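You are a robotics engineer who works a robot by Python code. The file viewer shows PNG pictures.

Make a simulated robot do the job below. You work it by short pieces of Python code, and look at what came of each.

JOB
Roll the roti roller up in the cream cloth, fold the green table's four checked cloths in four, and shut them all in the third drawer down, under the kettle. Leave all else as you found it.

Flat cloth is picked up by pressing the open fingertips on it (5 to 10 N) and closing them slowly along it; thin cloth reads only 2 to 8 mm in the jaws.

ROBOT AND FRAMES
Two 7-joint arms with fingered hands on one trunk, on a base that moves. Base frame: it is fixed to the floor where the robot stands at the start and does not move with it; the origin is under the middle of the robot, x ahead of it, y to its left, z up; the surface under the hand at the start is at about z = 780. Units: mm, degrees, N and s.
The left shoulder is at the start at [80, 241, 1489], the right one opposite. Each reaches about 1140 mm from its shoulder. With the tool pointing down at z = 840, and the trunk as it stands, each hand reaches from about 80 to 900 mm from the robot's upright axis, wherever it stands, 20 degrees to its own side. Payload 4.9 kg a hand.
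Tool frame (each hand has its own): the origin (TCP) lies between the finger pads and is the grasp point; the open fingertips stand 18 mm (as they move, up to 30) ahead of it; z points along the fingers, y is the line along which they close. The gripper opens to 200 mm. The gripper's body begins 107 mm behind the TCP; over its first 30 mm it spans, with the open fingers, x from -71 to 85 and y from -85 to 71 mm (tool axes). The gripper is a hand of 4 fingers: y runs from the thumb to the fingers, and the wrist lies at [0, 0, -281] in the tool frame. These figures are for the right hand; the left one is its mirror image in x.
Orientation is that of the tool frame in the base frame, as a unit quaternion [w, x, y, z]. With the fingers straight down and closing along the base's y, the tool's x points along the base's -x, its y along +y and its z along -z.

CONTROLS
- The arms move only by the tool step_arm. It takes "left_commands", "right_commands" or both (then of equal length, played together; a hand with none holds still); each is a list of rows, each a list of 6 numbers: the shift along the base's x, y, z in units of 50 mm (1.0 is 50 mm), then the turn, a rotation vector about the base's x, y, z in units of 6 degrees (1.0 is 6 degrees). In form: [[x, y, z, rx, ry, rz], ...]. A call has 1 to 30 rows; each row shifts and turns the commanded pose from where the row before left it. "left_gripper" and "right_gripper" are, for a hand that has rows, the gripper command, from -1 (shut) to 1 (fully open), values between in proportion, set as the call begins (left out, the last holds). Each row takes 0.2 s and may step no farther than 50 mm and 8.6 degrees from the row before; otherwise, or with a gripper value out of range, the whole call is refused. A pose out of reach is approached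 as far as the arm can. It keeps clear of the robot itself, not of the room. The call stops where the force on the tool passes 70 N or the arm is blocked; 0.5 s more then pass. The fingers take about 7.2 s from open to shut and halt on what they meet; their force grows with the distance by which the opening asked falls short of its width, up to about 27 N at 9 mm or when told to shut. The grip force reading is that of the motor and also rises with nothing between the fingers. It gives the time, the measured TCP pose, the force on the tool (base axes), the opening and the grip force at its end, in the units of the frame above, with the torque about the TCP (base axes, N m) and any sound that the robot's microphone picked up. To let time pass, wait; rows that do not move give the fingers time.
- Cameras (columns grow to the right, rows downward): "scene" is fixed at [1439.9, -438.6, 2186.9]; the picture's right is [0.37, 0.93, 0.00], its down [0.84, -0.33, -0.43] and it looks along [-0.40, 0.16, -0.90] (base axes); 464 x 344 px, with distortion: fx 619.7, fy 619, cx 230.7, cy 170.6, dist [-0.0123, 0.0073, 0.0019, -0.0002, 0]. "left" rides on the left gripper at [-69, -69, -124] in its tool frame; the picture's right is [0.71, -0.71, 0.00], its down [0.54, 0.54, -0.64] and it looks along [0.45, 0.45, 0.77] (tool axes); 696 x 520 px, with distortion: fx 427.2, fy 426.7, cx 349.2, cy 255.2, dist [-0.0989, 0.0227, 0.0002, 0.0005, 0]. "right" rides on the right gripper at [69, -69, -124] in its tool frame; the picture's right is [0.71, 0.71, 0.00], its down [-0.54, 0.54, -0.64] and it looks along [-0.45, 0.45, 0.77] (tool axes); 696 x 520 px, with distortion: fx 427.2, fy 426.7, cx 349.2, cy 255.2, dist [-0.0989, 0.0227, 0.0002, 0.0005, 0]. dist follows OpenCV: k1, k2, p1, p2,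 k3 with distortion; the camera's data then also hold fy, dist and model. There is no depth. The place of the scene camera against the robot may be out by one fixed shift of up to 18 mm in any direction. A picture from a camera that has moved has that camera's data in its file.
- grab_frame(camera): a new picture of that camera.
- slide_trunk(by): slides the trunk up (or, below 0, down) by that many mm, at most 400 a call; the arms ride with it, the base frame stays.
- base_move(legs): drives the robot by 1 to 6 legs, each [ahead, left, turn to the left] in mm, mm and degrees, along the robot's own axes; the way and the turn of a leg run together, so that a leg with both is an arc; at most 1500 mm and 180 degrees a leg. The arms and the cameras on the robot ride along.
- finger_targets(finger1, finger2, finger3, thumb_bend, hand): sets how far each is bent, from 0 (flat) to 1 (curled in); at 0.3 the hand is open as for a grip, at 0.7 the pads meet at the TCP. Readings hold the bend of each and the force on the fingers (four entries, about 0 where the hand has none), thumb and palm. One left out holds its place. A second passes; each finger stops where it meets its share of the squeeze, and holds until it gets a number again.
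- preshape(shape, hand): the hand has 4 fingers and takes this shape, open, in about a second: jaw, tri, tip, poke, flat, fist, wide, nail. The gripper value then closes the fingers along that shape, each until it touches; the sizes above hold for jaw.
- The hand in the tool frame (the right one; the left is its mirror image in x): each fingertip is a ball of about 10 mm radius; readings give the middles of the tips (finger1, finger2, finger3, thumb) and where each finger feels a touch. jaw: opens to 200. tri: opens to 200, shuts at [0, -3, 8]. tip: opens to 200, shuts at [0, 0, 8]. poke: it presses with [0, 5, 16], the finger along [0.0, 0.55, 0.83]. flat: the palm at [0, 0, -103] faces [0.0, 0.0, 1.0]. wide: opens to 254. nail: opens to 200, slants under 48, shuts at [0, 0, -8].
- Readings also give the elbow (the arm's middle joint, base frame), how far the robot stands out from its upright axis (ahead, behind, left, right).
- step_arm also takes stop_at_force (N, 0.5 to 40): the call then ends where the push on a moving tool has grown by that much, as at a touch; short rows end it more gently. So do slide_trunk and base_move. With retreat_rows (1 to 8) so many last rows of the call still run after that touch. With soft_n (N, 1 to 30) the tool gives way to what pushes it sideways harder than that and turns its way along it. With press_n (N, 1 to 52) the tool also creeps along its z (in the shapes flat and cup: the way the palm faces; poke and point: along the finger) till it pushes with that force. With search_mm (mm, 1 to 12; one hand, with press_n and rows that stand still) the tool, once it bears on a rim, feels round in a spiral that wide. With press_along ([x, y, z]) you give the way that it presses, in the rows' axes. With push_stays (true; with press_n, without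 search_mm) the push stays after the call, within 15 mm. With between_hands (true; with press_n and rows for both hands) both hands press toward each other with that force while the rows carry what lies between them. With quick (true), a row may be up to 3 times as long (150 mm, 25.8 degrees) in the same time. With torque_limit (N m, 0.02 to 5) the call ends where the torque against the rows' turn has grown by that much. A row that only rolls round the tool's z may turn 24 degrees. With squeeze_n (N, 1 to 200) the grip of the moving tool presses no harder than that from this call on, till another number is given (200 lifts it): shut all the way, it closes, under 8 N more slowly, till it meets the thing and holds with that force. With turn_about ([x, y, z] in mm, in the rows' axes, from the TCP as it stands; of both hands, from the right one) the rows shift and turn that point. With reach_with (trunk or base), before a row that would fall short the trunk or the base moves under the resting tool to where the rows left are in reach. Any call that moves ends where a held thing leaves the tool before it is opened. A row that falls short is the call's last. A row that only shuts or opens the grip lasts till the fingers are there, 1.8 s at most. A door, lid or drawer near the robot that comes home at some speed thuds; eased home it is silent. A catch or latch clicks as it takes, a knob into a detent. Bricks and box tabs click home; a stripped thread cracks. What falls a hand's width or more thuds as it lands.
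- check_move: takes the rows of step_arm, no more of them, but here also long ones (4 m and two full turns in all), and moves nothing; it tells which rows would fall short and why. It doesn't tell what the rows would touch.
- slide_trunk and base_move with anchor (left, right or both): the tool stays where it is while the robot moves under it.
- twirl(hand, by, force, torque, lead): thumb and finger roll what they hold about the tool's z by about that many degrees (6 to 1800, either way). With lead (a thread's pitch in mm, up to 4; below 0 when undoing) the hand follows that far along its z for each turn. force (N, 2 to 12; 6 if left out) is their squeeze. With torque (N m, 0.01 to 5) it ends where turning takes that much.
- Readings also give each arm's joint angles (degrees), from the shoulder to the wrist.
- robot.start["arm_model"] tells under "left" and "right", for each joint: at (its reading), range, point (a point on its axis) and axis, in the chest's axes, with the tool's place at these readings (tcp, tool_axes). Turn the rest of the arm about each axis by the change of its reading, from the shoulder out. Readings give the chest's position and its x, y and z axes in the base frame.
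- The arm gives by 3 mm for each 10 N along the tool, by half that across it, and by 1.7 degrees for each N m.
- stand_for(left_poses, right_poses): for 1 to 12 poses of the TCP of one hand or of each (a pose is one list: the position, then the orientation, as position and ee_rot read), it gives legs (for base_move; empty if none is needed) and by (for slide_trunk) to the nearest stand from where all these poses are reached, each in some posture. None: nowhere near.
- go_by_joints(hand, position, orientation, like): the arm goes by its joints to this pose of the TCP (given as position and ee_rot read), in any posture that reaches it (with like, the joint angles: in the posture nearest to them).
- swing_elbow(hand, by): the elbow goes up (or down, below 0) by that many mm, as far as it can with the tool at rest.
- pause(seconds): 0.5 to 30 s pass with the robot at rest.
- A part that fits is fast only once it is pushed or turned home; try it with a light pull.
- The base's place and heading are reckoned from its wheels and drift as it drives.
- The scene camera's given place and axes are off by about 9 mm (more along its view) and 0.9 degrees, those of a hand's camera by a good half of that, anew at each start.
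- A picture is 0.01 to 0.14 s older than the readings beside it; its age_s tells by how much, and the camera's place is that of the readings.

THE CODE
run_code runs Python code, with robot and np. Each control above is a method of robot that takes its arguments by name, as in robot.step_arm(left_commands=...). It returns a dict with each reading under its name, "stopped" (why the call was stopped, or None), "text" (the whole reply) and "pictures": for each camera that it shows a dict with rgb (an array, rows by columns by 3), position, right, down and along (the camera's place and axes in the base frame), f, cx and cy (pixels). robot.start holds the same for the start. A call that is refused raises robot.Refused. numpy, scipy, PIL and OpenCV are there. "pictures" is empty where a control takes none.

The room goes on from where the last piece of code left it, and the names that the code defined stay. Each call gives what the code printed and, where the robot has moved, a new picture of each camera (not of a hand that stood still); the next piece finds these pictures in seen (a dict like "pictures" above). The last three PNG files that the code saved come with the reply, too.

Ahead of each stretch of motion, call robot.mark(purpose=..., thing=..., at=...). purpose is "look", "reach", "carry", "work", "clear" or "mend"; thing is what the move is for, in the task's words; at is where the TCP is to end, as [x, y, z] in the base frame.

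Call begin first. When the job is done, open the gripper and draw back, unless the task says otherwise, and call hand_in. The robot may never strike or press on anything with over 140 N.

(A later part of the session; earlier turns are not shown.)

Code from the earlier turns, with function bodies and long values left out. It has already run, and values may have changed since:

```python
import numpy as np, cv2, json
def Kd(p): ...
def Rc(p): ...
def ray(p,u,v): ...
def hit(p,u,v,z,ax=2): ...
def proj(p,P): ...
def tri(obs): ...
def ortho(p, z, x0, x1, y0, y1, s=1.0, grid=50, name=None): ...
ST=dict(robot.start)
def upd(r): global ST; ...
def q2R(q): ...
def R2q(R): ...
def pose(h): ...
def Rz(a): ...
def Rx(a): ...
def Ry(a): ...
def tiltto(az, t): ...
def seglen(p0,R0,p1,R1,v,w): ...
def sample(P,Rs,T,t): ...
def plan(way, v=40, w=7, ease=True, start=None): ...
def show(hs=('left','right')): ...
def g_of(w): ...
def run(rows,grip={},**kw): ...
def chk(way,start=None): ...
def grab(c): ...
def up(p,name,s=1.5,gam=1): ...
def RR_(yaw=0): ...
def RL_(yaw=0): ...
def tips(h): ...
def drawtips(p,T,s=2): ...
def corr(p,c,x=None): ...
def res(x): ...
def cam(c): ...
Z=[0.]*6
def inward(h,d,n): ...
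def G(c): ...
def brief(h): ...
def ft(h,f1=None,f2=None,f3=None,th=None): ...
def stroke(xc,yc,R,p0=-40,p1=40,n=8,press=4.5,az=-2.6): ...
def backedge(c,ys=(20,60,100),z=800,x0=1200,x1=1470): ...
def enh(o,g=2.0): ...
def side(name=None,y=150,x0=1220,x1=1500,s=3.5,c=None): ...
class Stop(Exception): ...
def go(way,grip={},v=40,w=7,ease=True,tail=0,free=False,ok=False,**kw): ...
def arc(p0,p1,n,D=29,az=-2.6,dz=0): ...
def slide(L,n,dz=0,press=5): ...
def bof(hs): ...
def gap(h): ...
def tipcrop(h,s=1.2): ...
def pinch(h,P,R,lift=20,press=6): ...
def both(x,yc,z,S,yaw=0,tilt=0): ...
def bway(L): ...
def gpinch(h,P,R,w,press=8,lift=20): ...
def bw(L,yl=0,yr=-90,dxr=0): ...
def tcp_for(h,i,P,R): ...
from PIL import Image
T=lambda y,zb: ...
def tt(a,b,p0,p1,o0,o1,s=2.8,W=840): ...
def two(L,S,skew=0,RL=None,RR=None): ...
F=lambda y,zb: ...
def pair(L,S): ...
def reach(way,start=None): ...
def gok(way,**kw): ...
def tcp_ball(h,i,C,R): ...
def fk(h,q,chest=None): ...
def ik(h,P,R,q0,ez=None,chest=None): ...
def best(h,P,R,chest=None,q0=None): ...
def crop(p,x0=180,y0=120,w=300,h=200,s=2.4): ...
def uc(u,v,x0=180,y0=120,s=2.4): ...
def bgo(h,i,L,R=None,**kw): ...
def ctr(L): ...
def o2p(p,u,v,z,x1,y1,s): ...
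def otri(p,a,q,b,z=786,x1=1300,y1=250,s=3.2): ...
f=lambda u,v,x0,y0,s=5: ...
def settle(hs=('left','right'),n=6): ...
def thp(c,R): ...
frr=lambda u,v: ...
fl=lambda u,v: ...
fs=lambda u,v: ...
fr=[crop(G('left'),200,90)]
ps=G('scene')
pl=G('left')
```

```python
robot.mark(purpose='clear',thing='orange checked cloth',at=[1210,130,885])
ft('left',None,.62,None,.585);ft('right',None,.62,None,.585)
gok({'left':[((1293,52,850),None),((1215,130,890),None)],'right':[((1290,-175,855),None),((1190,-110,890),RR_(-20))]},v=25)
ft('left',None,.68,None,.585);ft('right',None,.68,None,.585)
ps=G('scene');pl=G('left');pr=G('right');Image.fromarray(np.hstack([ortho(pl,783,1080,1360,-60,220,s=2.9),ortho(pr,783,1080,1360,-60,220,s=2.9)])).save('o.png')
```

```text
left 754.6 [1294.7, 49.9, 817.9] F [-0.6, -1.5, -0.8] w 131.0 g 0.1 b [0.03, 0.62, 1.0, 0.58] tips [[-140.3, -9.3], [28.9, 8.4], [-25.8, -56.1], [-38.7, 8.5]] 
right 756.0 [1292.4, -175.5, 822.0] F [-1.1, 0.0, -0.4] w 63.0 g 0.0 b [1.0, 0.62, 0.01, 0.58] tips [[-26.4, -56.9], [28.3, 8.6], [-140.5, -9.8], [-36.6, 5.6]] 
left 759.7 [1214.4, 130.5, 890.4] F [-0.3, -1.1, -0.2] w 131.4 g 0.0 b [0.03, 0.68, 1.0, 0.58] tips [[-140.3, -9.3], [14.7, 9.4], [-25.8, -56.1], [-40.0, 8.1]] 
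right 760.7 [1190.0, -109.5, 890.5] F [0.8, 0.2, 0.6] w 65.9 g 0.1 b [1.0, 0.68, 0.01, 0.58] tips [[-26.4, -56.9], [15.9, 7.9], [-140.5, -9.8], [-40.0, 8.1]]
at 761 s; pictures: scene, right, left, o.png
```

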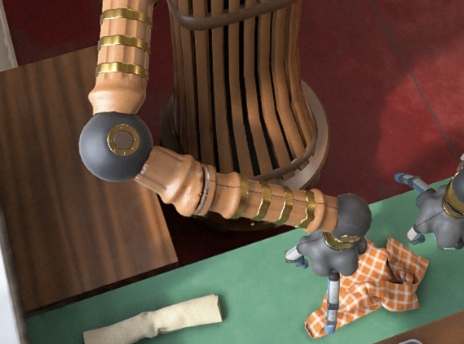

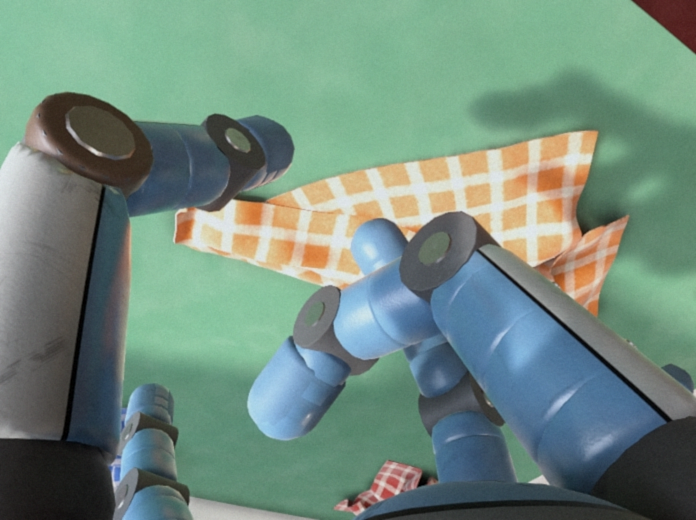

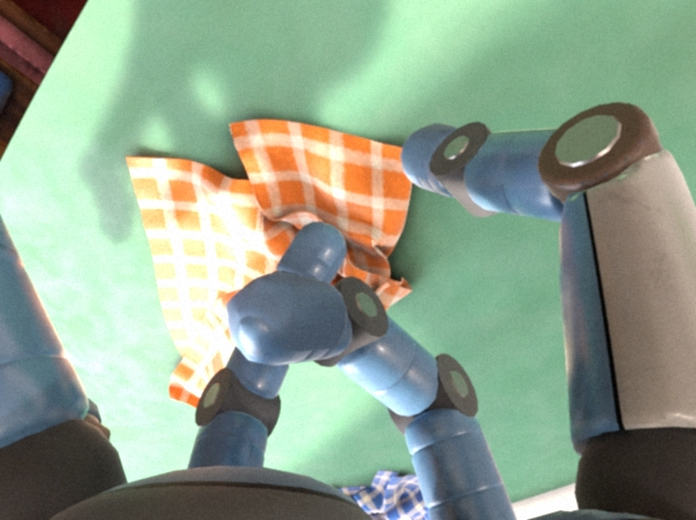

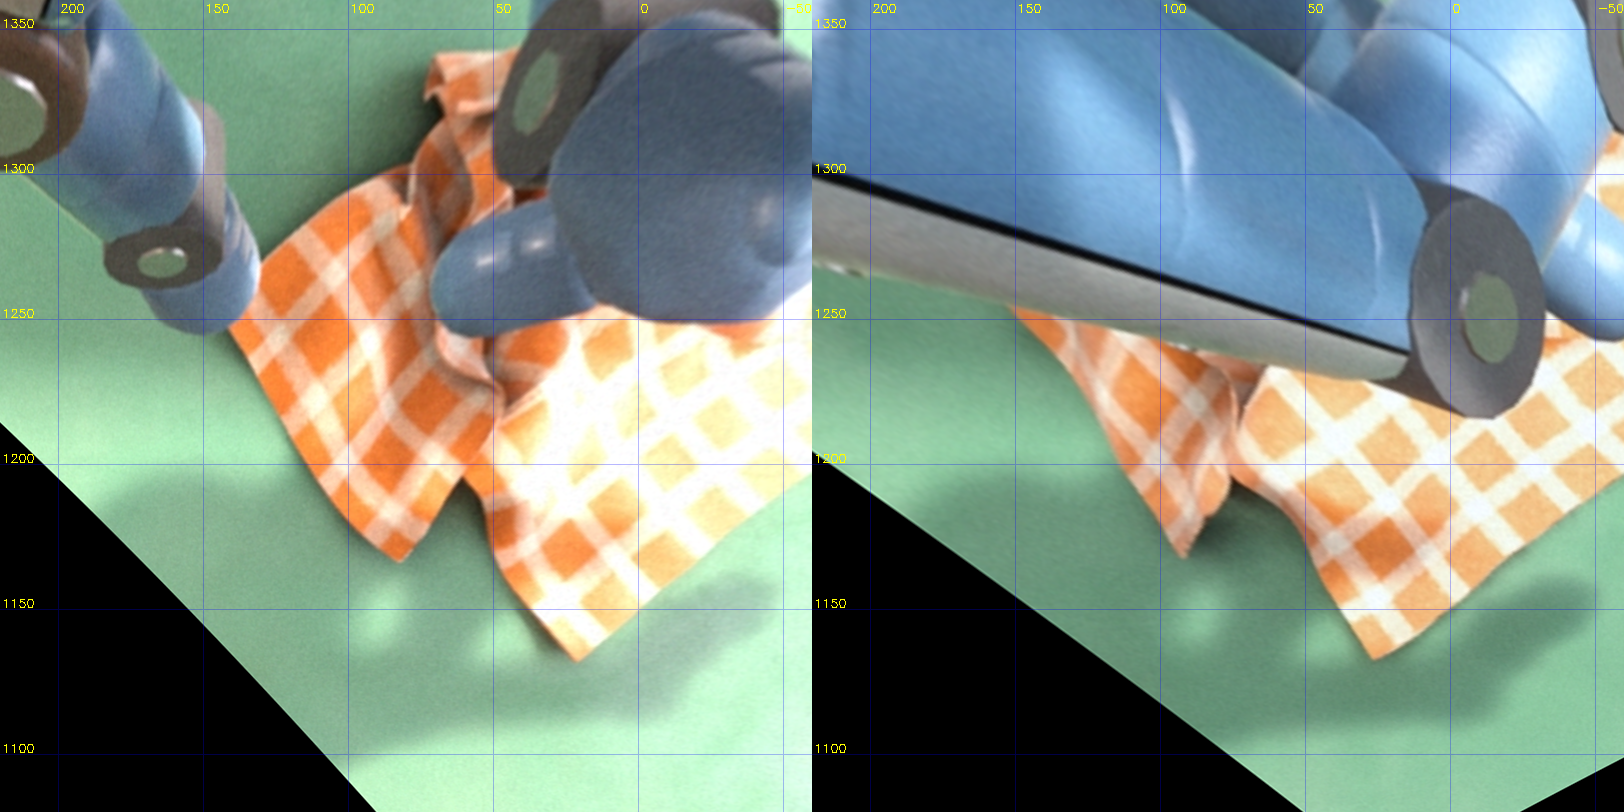

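```python
def u(az): return np.array([np.cos(np.radians(az)),np.sin(np.radians(az))])
def cpose(h,C,ea,sa,d1=10.5,d2=4):
    # corner C, partner edge azimuth ea, side edge azimuth sa -> TCP xy and rotation (thumb radius 40)
    s=abs(np.sin(np.radians(ea-sa)));T=np.array(C,float)+u(ea)*d2/s+u(sa)*d1/s
    return T+40*u(ea),(RL_(270-ea) if h=='left' else RR_(ea-90))
def pinch2(h,xy,R,press=5,lift=22):
    P=np.array([xy[0],xy[1],0.])
    gok({h:[(P+[0,0,812],R),(P+[0,0,801.5],None)]},v=10,w=8);fr=[crop(G(h),200,90,s=1.8)]
    run({h:[Z]*3},press_n=press);brief(h)
    ft(h,None,.68,None,.68)
    if ST[h+'_fingertips'][3][1]<-19: ft(h,None,.68,None,.68)
    fr.append(crop(G(h),200,90,s=1.8));ft(h,None,.77,None,.77)
    gok({h:[(P+[0,0,800+lift],None)]},v=10);fr.append(crop(G(h),200,90,s=1.8));print('gap',gap(h))
    return np.hstack(fr)
xy,R=cpose('left',(1166,84.5),-38,38);print(xy)
robot.mark(purpose='reach',thing='orange checked cloth',at=[xy[0],xy[1],801])
gok({'left':[((xy[0],xy[1]+4,835),R)],'right':[((1160,-150,890),RR_(-35))]},v=22,w=8)
Image.fromarray(pinch2('left',xy,R)).save('l.png')
```

```text
[1209.3   64. ]
left 765.5 [1209.9, 63.9, 800.9] F [-0.7, -1.9, 3.0] w 131.4 g 0.1 b [0.03, 0.69, 1.0, 0.58] tips [[-140.3, -9.3], [12.6, 8.8], [-25.8, -56.1], [-40.0, 8.1]] 
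left 766.8 [1210.2, 63.9, 800.7] F [-1.9, -0.4, 3.2] w 126.7 g 0.0 b [0.03, 0.69, 1.0, 0.7] tips [[-140.3, -9.3], [13.1, 6.2], [-25.8, -56.1], [-14.7, 8.2]] 
left 767.7 [1209.4, 64.4, 800.3] F [-1.7, -0.5, 1.4] w 126.0 g 0.0 b [0.03, 0.7, 1.0, 0.7] tips [[-140.3, -9.3], [11.5, 5.9], [-25.8, -56.1], [-6.6, 6.2]] 
gap 18.531324831214846
at 769 s; pictures: scene, right, left, l.png
```

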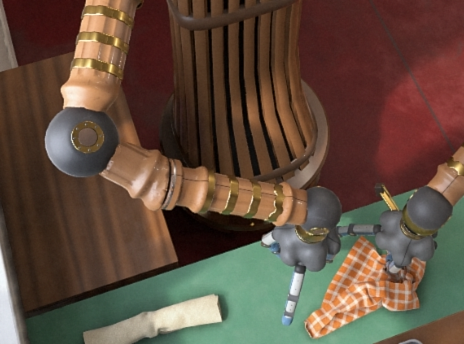

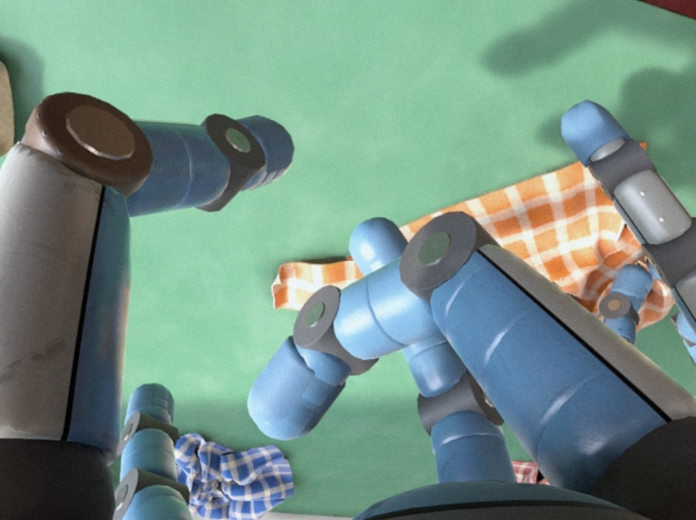

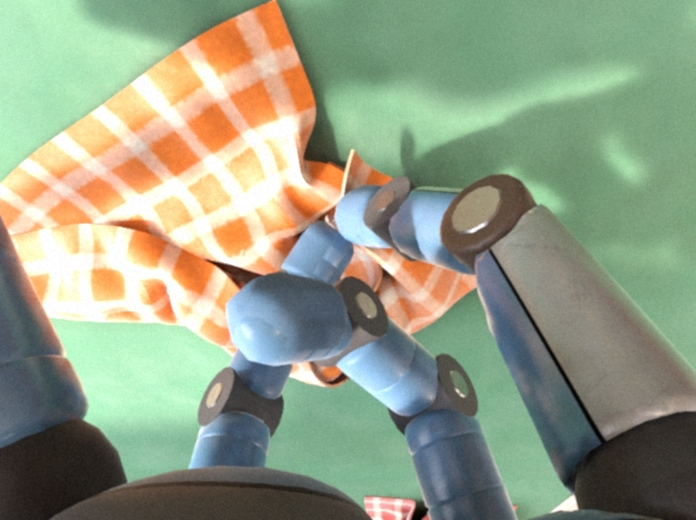

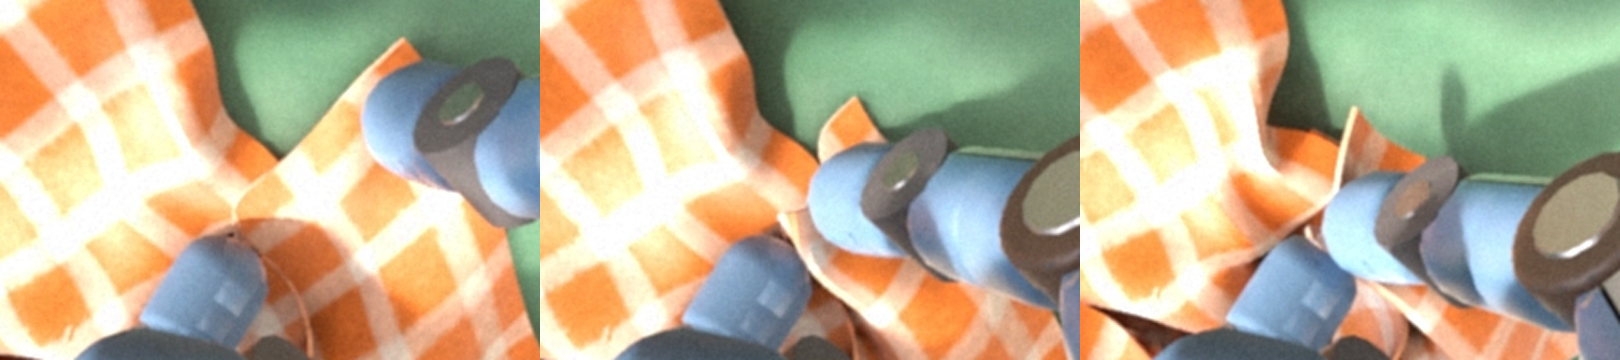

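```python
robot.mark(purpose='work',thing='orange checked cloth',at=[1175,225,835])
gok({'left':[((1200,110,838),RL_(-40)),((1185,170,838),RL_(-22))]},v=18,w=7);print(gap('left'))
ps=G('scene');pl=G('left');pr=G('right');Image.fromarray(np.hstack([ortho(ps,783,1080,1360,-60,220,s=2.9),ortho(pl,783,1080,1360,-60,220,s=2.9)])).save('o.png')
```

```text
19.229404566964625
at 772 s; pictures: scene, left, o.png
```

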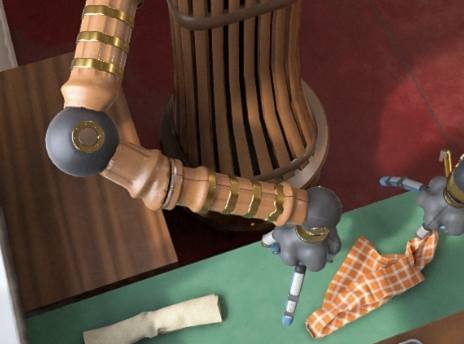

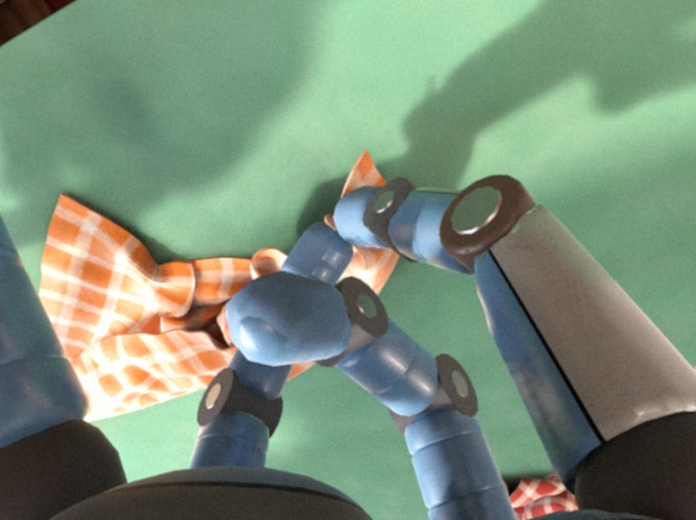

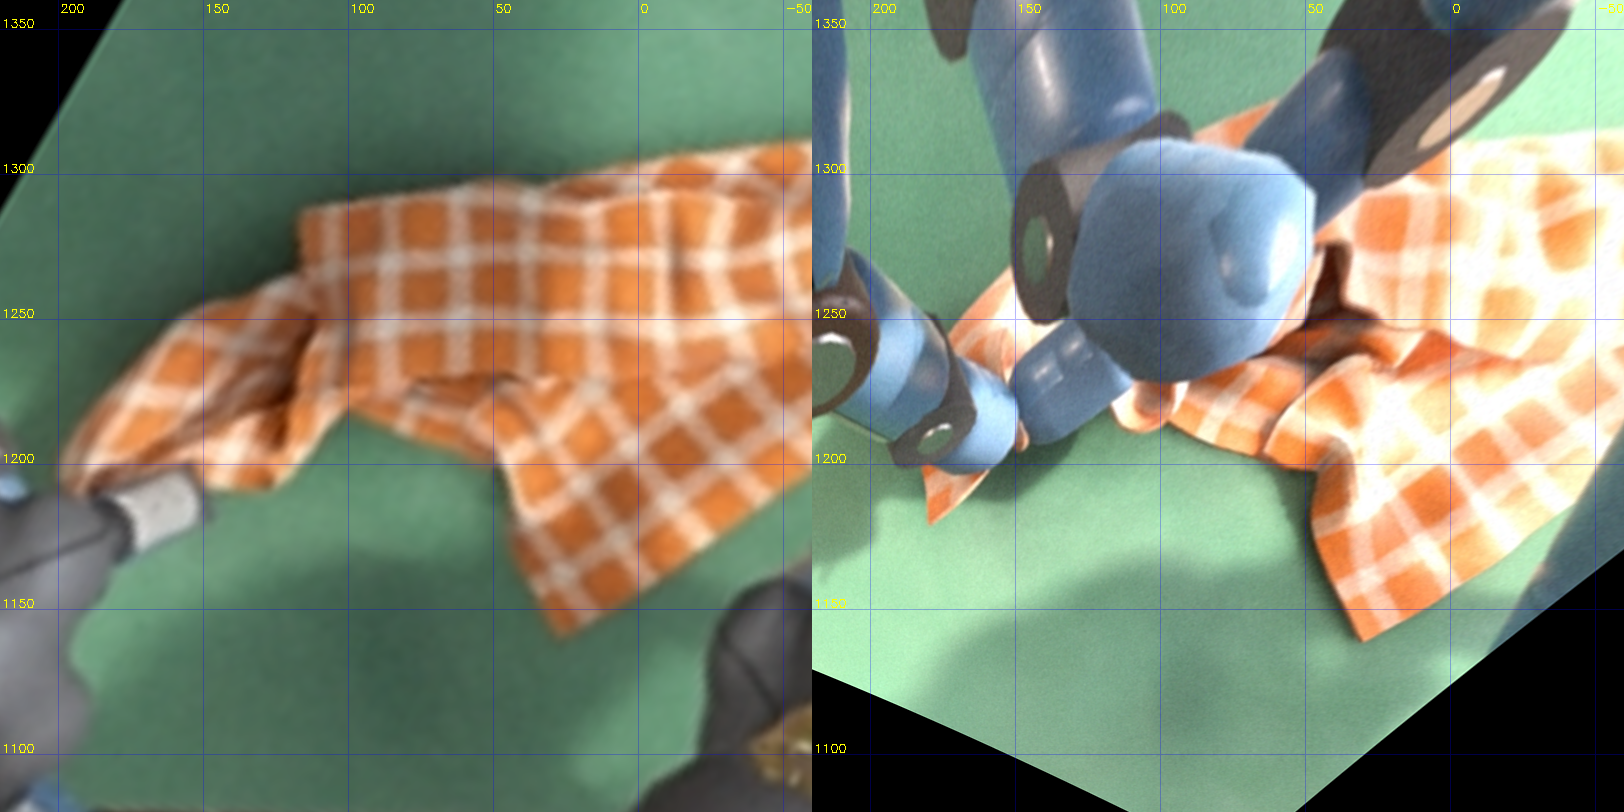

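```python
robot.mark(purpose='reach',thing='orange checked cloth',at=[1186,35,835])
gok({'left':[((1175,228,838),RL_(-8))],'right':[((1175,-20,860),RR_(-60))]},v=22,w=7);print(gap('left'))
ps=G('scene');pl=G('left');pr=G('right');Image.fromarray(np.hstack([ortho(pr,783,1080,1300,-40,180,s=3.6),ortho(pl,783,1080,1300,-40,180,s=3.6)])).save('o.png')
```

```text
20.447982785595258
at 774 s; pictures: scene, right, left, o.png
```

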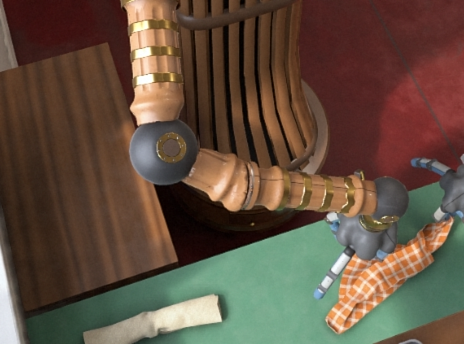

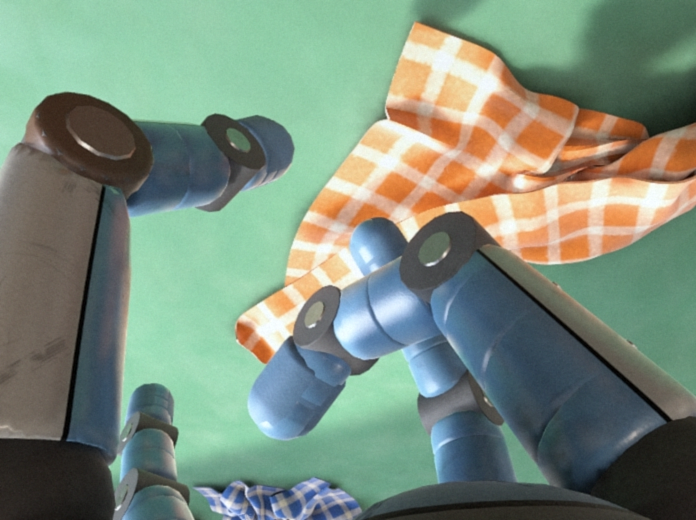

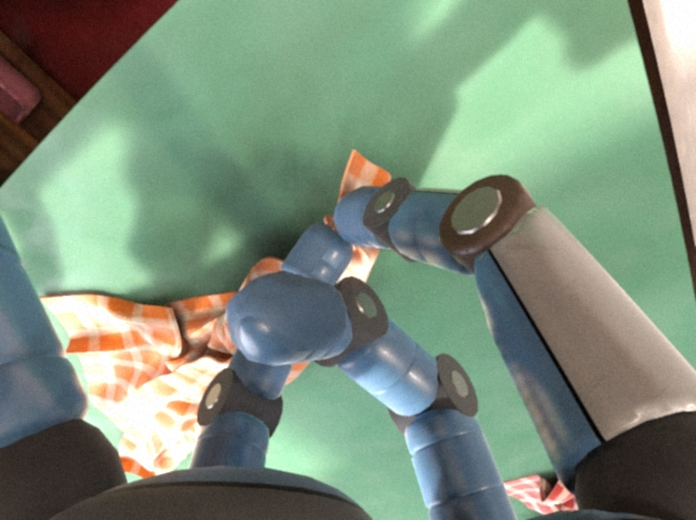

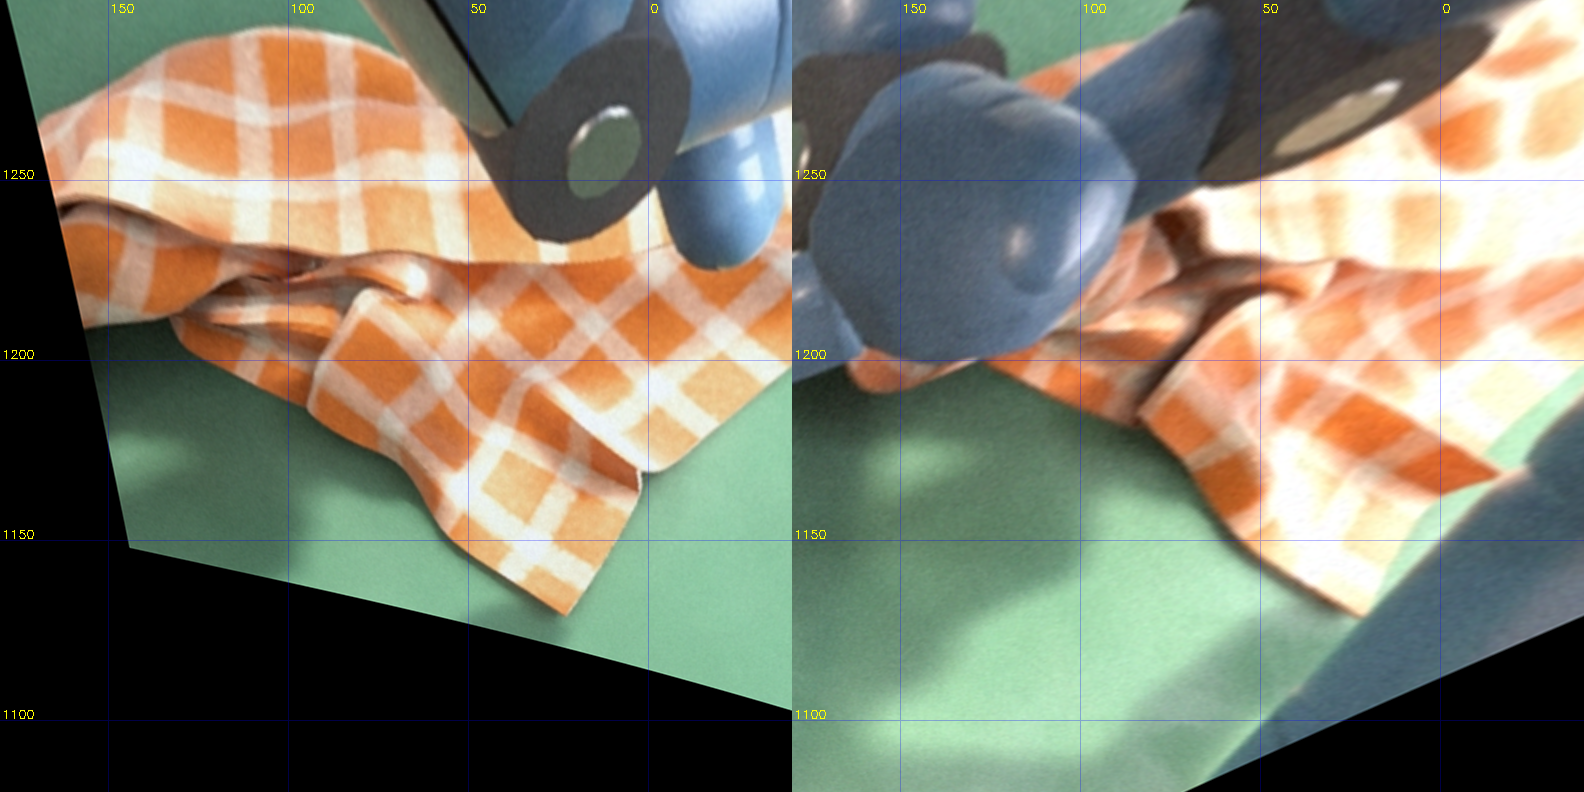

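```python
xy,R=cpose('right',(1129.5,22),50,-28,d1=11.5);print(xy)
robot.mark(purpose='reach',thing='orange checked cloth',at=[xy[0],xy[1],801])
gok({'right':[((xy[0],xy[1]-3,830),R)],'left':[((1175,240,838),RL_(0))]},v=22,w=8)
Image.fromarray(pinch2('right',xy,R)).save('r.png');print(gap('left'))
```

```text
[1168.2   50.3]
right 778.4 [1168.0, 50.4, 800.1] F [-0.6, 0.8, 4.9] w 65.9 g 0.1 b [1.0, 0.68, 0.01, 0.58] tips [[-26.4, -56.9], [15.2, 8.4], [-140.5, -9.8], [-40.0, 8.1]] 
right 779.7 [1167.7, 49.6, 800.4] F [-6.3, -8.1, 19.0] w 58.0 g 0.0 b [1.0, 0.68, 0.01, 0.69] tips [[-26.4, -56.9], [15.2, 8.4], [-140.5, -9.8], [-17.1, 9.2]] 
right 780.8 [1167.9, 50.9, 798.2] F [0.0, 1.3, 3.6] w 51.1 g 0.1 b [1.0, 0.7, 0.01, 0.73] tips [[-26.4, -56.9], [10.5, 5.5], [-140.5, -9.8], [-2.7, 3.6]] 
gap 13.339415279539054
20.447982785595258
at 782 s; pictures: scene, right, left, r.png
```

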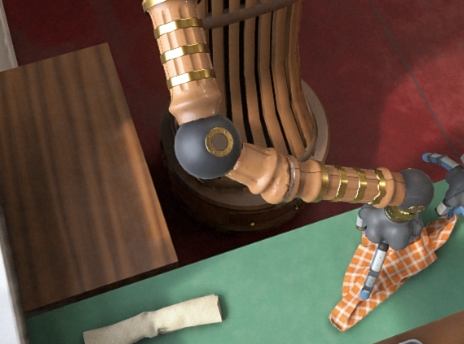

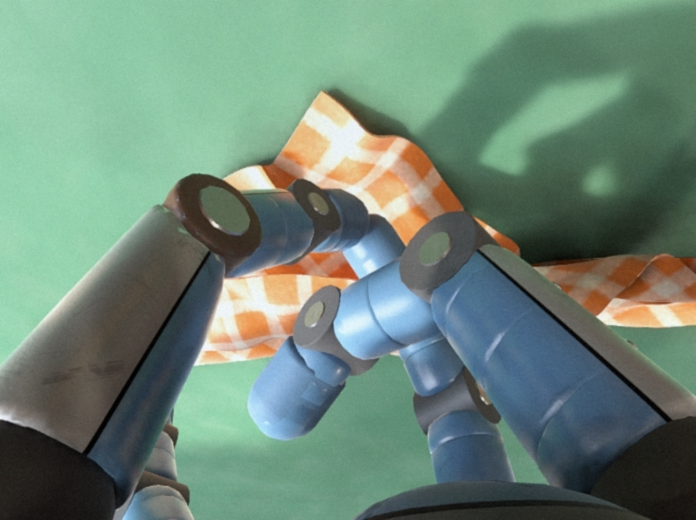

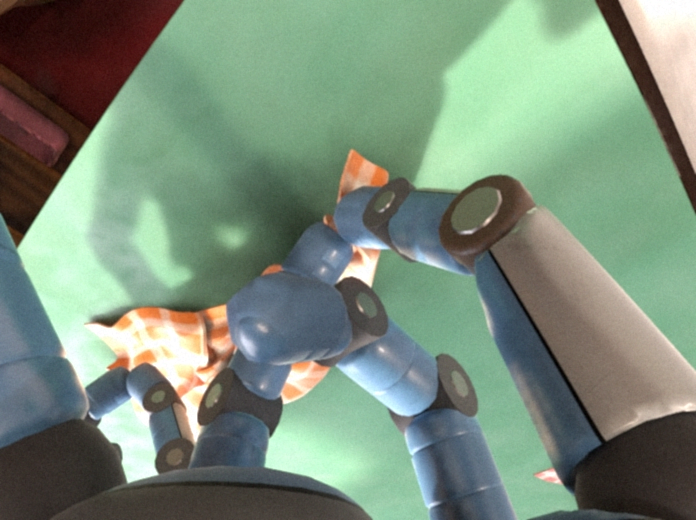

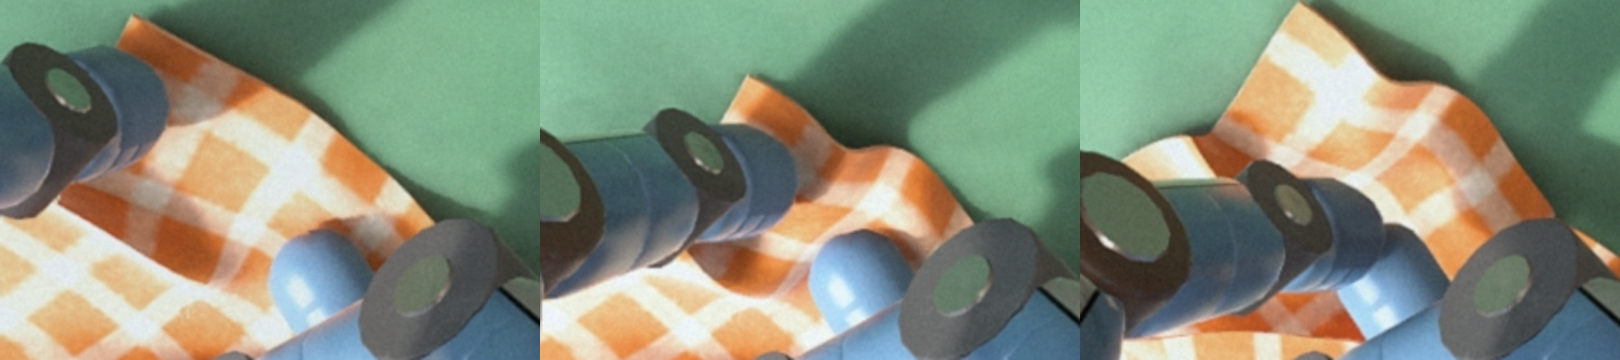

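```python
robot.mark(purpose='mend',thing='orange checked cloth',at=[1178,65,801])
ft('right',None,.68,None,.585);ft('right',None,.68,None,.585)
pr=G('right');pl=G('left');Image.fromarray(np.hstack([ortho(pr,783,1110,1240,-10,120,s=6,grid=20),ortho(pl,783,1110,1240,-10,120,s=6,grid=20)])).save('o.png')
```

```text
right 783.5 [1168.1, 50.2, 822.2] F [1.6, 0.5, -1.3] w 62.6 g 0.1 b [1.0, 0.68, 0.01, 0.58] tips [[-26.4, -56.9], [14.4, 7.6], [-140.5, -9.8], [-37.1, 6.1]] 
right 784.3 [1168.1, 50.2, 822.2] F [1.7, 0.5, -1.4] w 65.9 g 0.0 b [1.0, 0.68, 0.01, 0.58] tips [[-26.4, -56.9], [14.4, 7.6], [-140.5, -9.8], [-40.5, 7.6]]
at 784 s; pictures: scene, right, o.png
```

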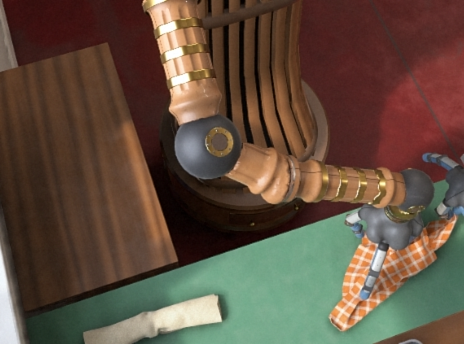

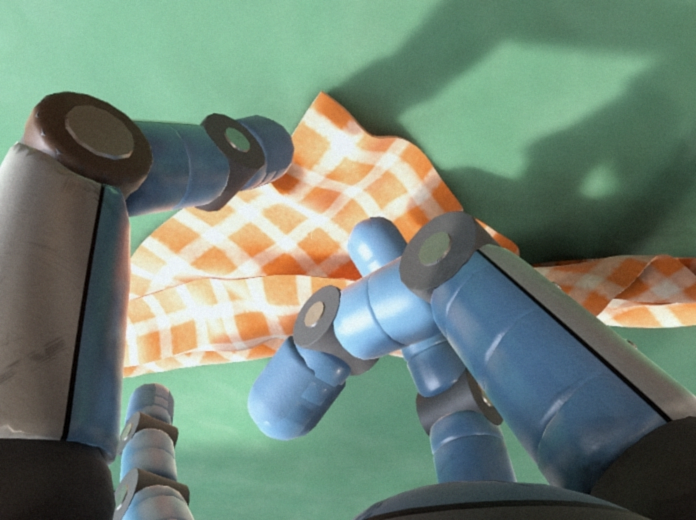

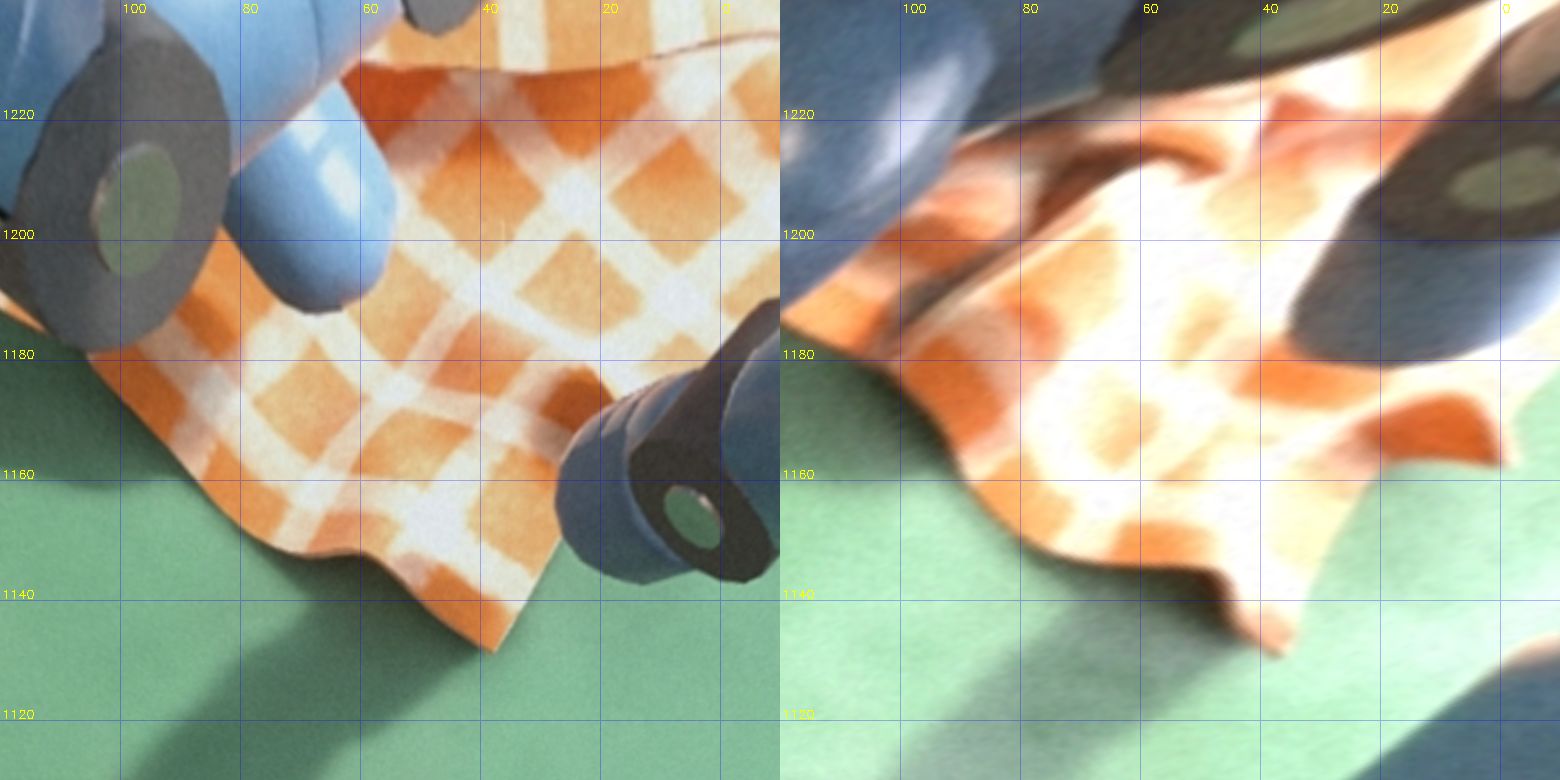

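```python
xy,R=cpose('right',(1131.3,36.5),56,-32,d1=12,d2=4);print(xy)
Image.fromarray(pinch2('right',xy,R,press=3)).save('r.png');print(gap('left'))
```

```text
[1166.1   66.6]
right 786.5 [1166.5, 66.9, 800.1] F [0.8, 0.6, 2.9] w 65.9 g 0.1 b [1.0, 0.68, 0.01, 0.58] tips [[-26.4, -56.9], [14.4, 7.6], [-140.5, -9.8], [-40.5, 7.6]] 
right 787.8 [1166.5, 66.5, 800.6] F [0.4, -0.1, 0.7] w 57.6 g 0.1 b [1.0, 0.68, 0.01, 0.69] tips [[-26.4, -56.9], [15.7, 7.9], [-140.5, -9.8], [-15.6, 9.0]] 
right 789.1 [1165.9, 66.3, 799.1] F [0.0, -0.9, 2.2] w 52.9 g 0.1 b [1.0, 0.69, 0.01, 0.71] tips [[-26.4, -56.9], [12.6, 6.9], [-140.5, -9.8], [-5.7, 4.5]] 
gap 19.474342094150447
20.447982785595258
at 790 s; pictures: scene, right, r.png
```

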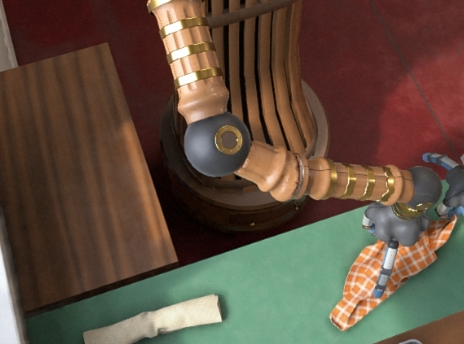

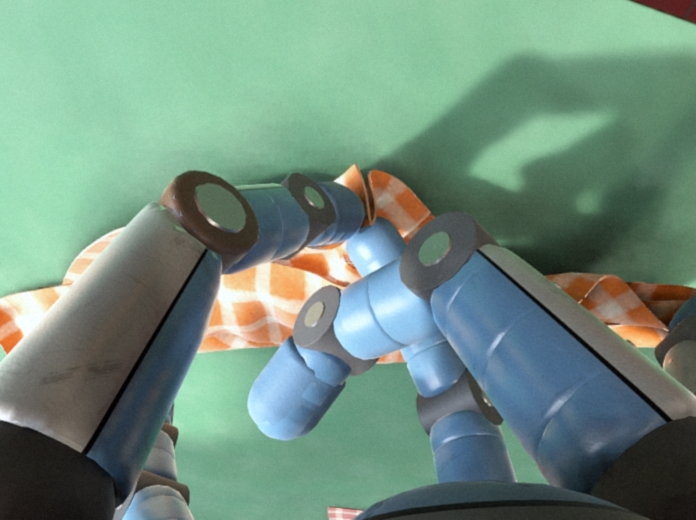

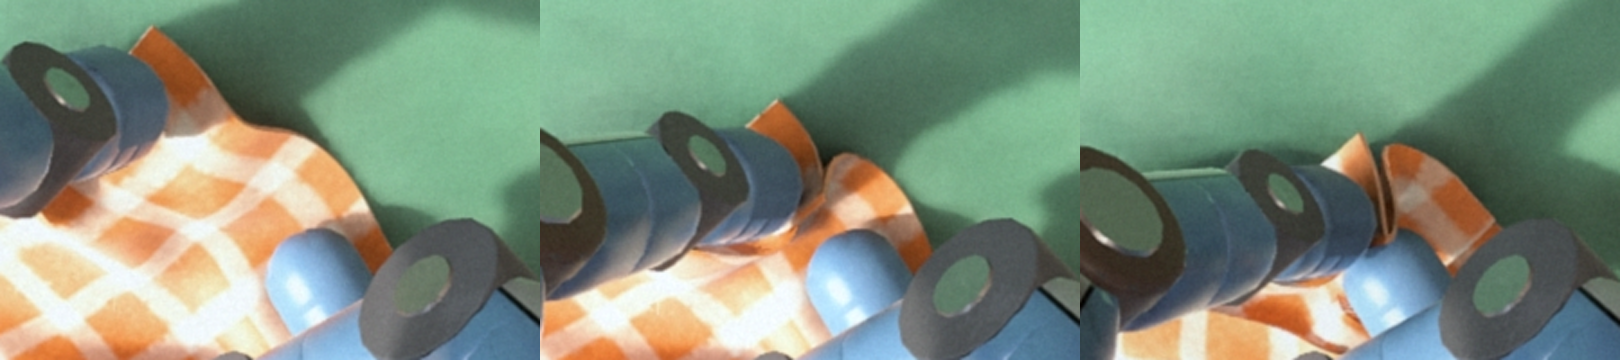

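```python
robot.mark(purpose='work',thing='orange checked cloth',at=[1150,190,1115])
W={'left':[((1172,238,890),RL_(0)),((1165,220,1000),None),((1150,190,1115),None)],
   'right':[((1168,52,885),RR_(-18)),((1165,22,1000),RR_(0)),((1150,-15,1115),None)]}
gok(W,v=26,w=7);brief('left');brief('right');print(gap('left'),gap('right'))
ps=G('scene');Image.fromarray(cv2.resize(ps['rgb'][90:320,260:464],None,fx=4,fy=4,interpolation=cv2.INTER_CUBIC)).save('s.png')
```

```text
left 793.3 [1150.2, 189.9, 1115.3] F [-1.0, 0.2, -1.2] w 126.0 g 0.1 b [0.03, 0.7, 1.0, 0.7] tips [[-140.3, -9.3], [12.6, 5.4], [-25.8, -56.1], [-7.8, 5.4]] 
right 793.3 [1149.8, -15.3, 1114.4] F [-0.5, 0.7, -0.1] w 52.9 g 0.0 b [1.0, 0.69, 0.01, 0.71] tips [[-26.4, -56.9], [14.2, 7.0], [-140.5, -9.8], [-5.7, 4.5]] 
20.447982785595258 20.09850740726783
at 794 s; pictures: scene, right, left, s.png
```

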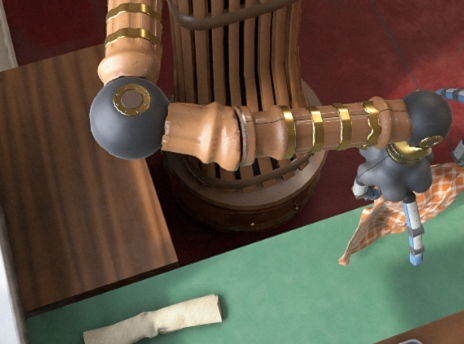

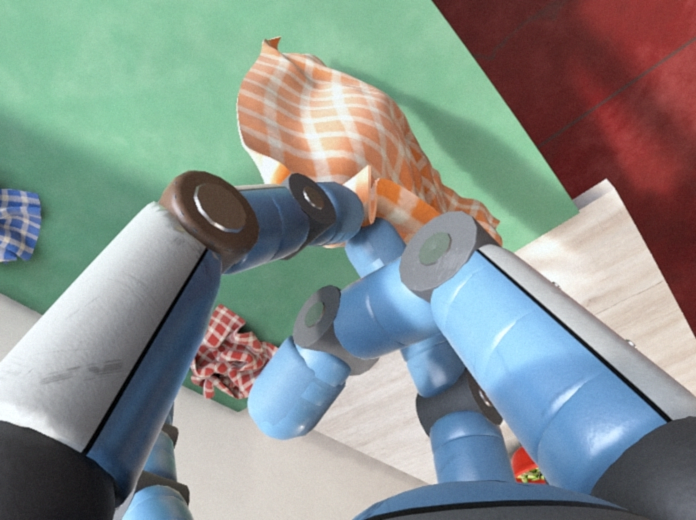

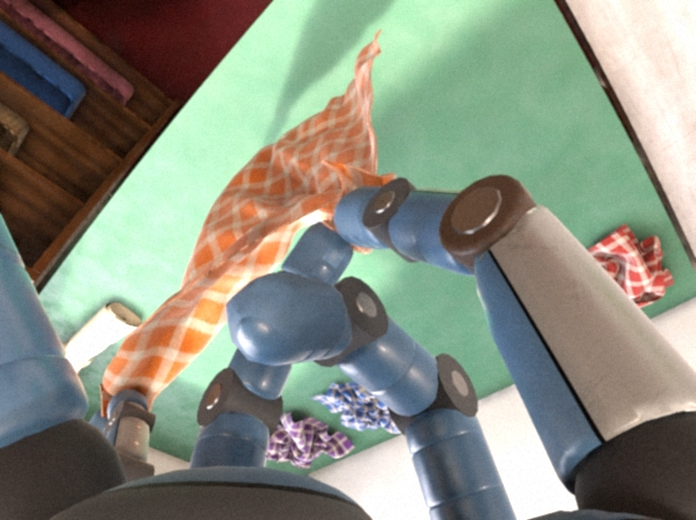

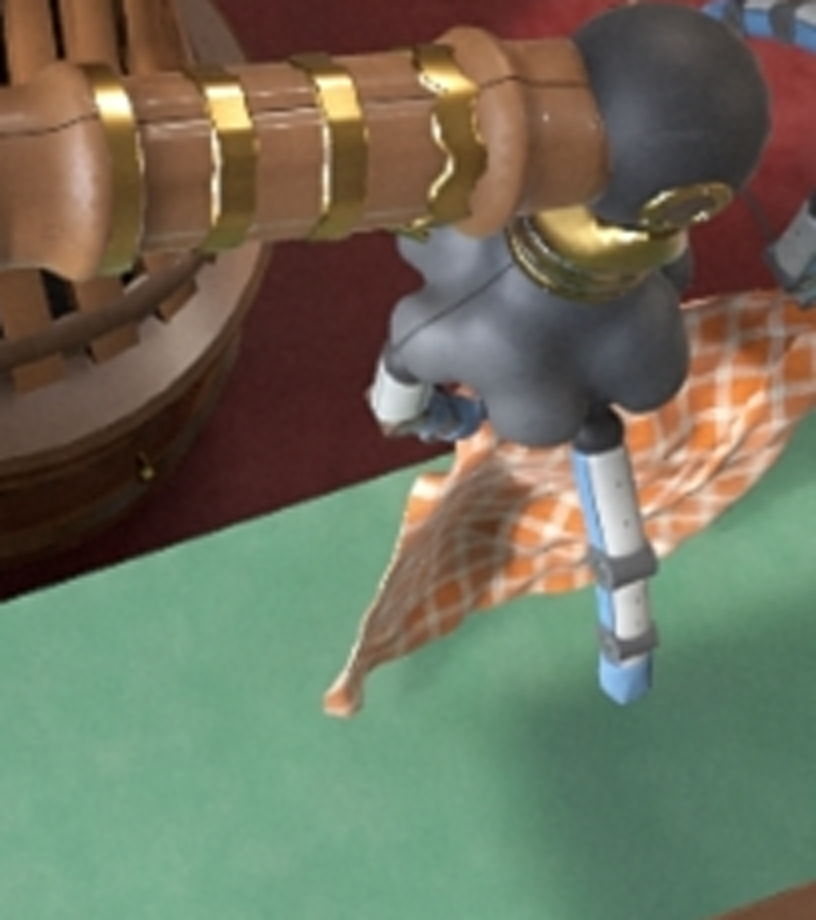

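```python
robot.mark(purpose='work',thing='orange checked cloth',at=[1010,185,1050])
gok(two([(1090,80,1118),(1015,70,1112),(1005,70,1050)],230),v=20);brief('left');brief('right');print(gap('left'),gap('right'))
ps=G('scene');Image.fromarray(cv2.resize(ps['rgb'][40:270,260:464],None,fx=4,fy=4,interpolation=cv2.INTER_CUBIC)).save('s.png')
```

```text
left 797.3 [1004.5, 184.9, 1050.6] F [-0.3, -0.8, 0.0] w 126.0 g 0.0 b [0.03, 0.7, 1.0, 0.7] tips [[-140.3, -9.3], [12.6, 5.4], [-25.8, -56.1], [-7.8, 5.4]] 
right 797.3 [1004.9, -45.1, 1050.9] F [0.8, 0.6, 1.1] w 52.9 g 0.0 b [1.0, 0.69, 0.01, 0.71] tips [[-26.4, -56.9], [14.2, 7.0], [-140.5, -9.8], [-5.7, 4.5]] 
20.447982785595258 20.09850740726783
at 798 s; pictures: scene, right, left, s.png
```

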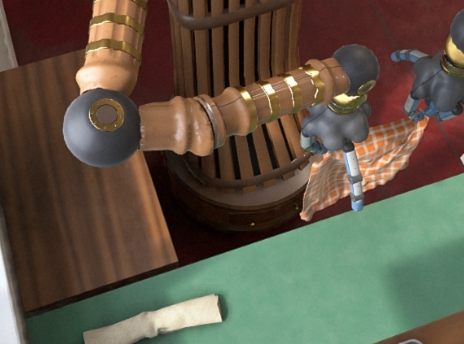

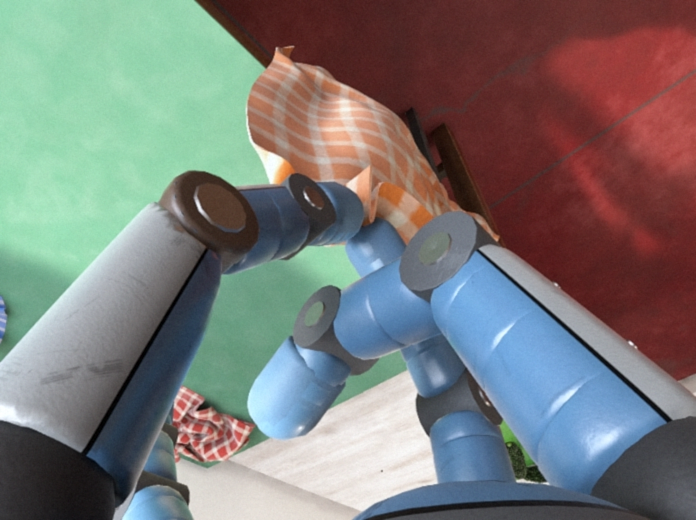

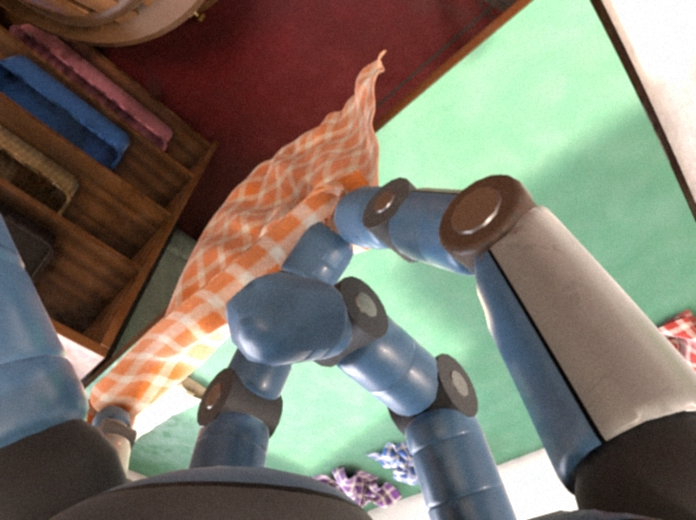

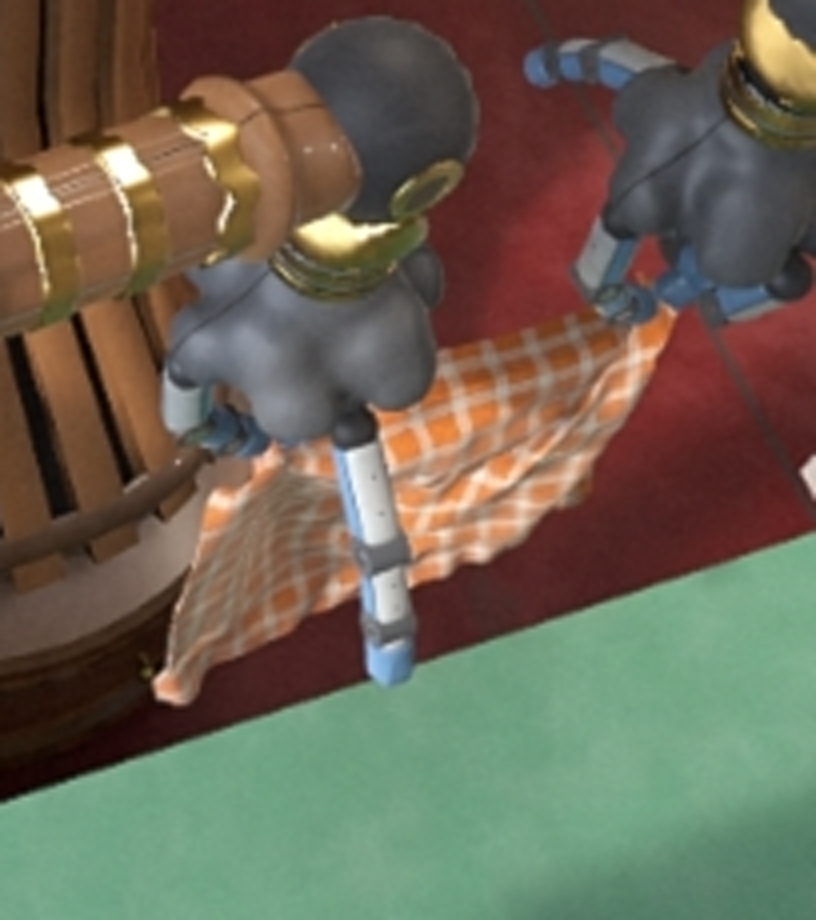

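```python
robot.mark(purpose='work',thing='orange checked cloth',at=[1255,185,880])
gok(two([(1065,70,1040),(1120,70,1010),(1178,70,955),(1228,70,903),(1255,70,880)],230),v=20);print(gap('left'),gap('right'))
ps=G('scene');pl=G('left');pr=G('right')
Image.fromarray(np.hstack([ortho(ps,781,1000,1330,-120,260,s=2),ortho(pl,781,1000,1330,-120,260,s=2)])).save('o.png')
```

```text
20.447982785595258 20.09850740726783
at 802 s; pictures: scene, right, left, o.png
```

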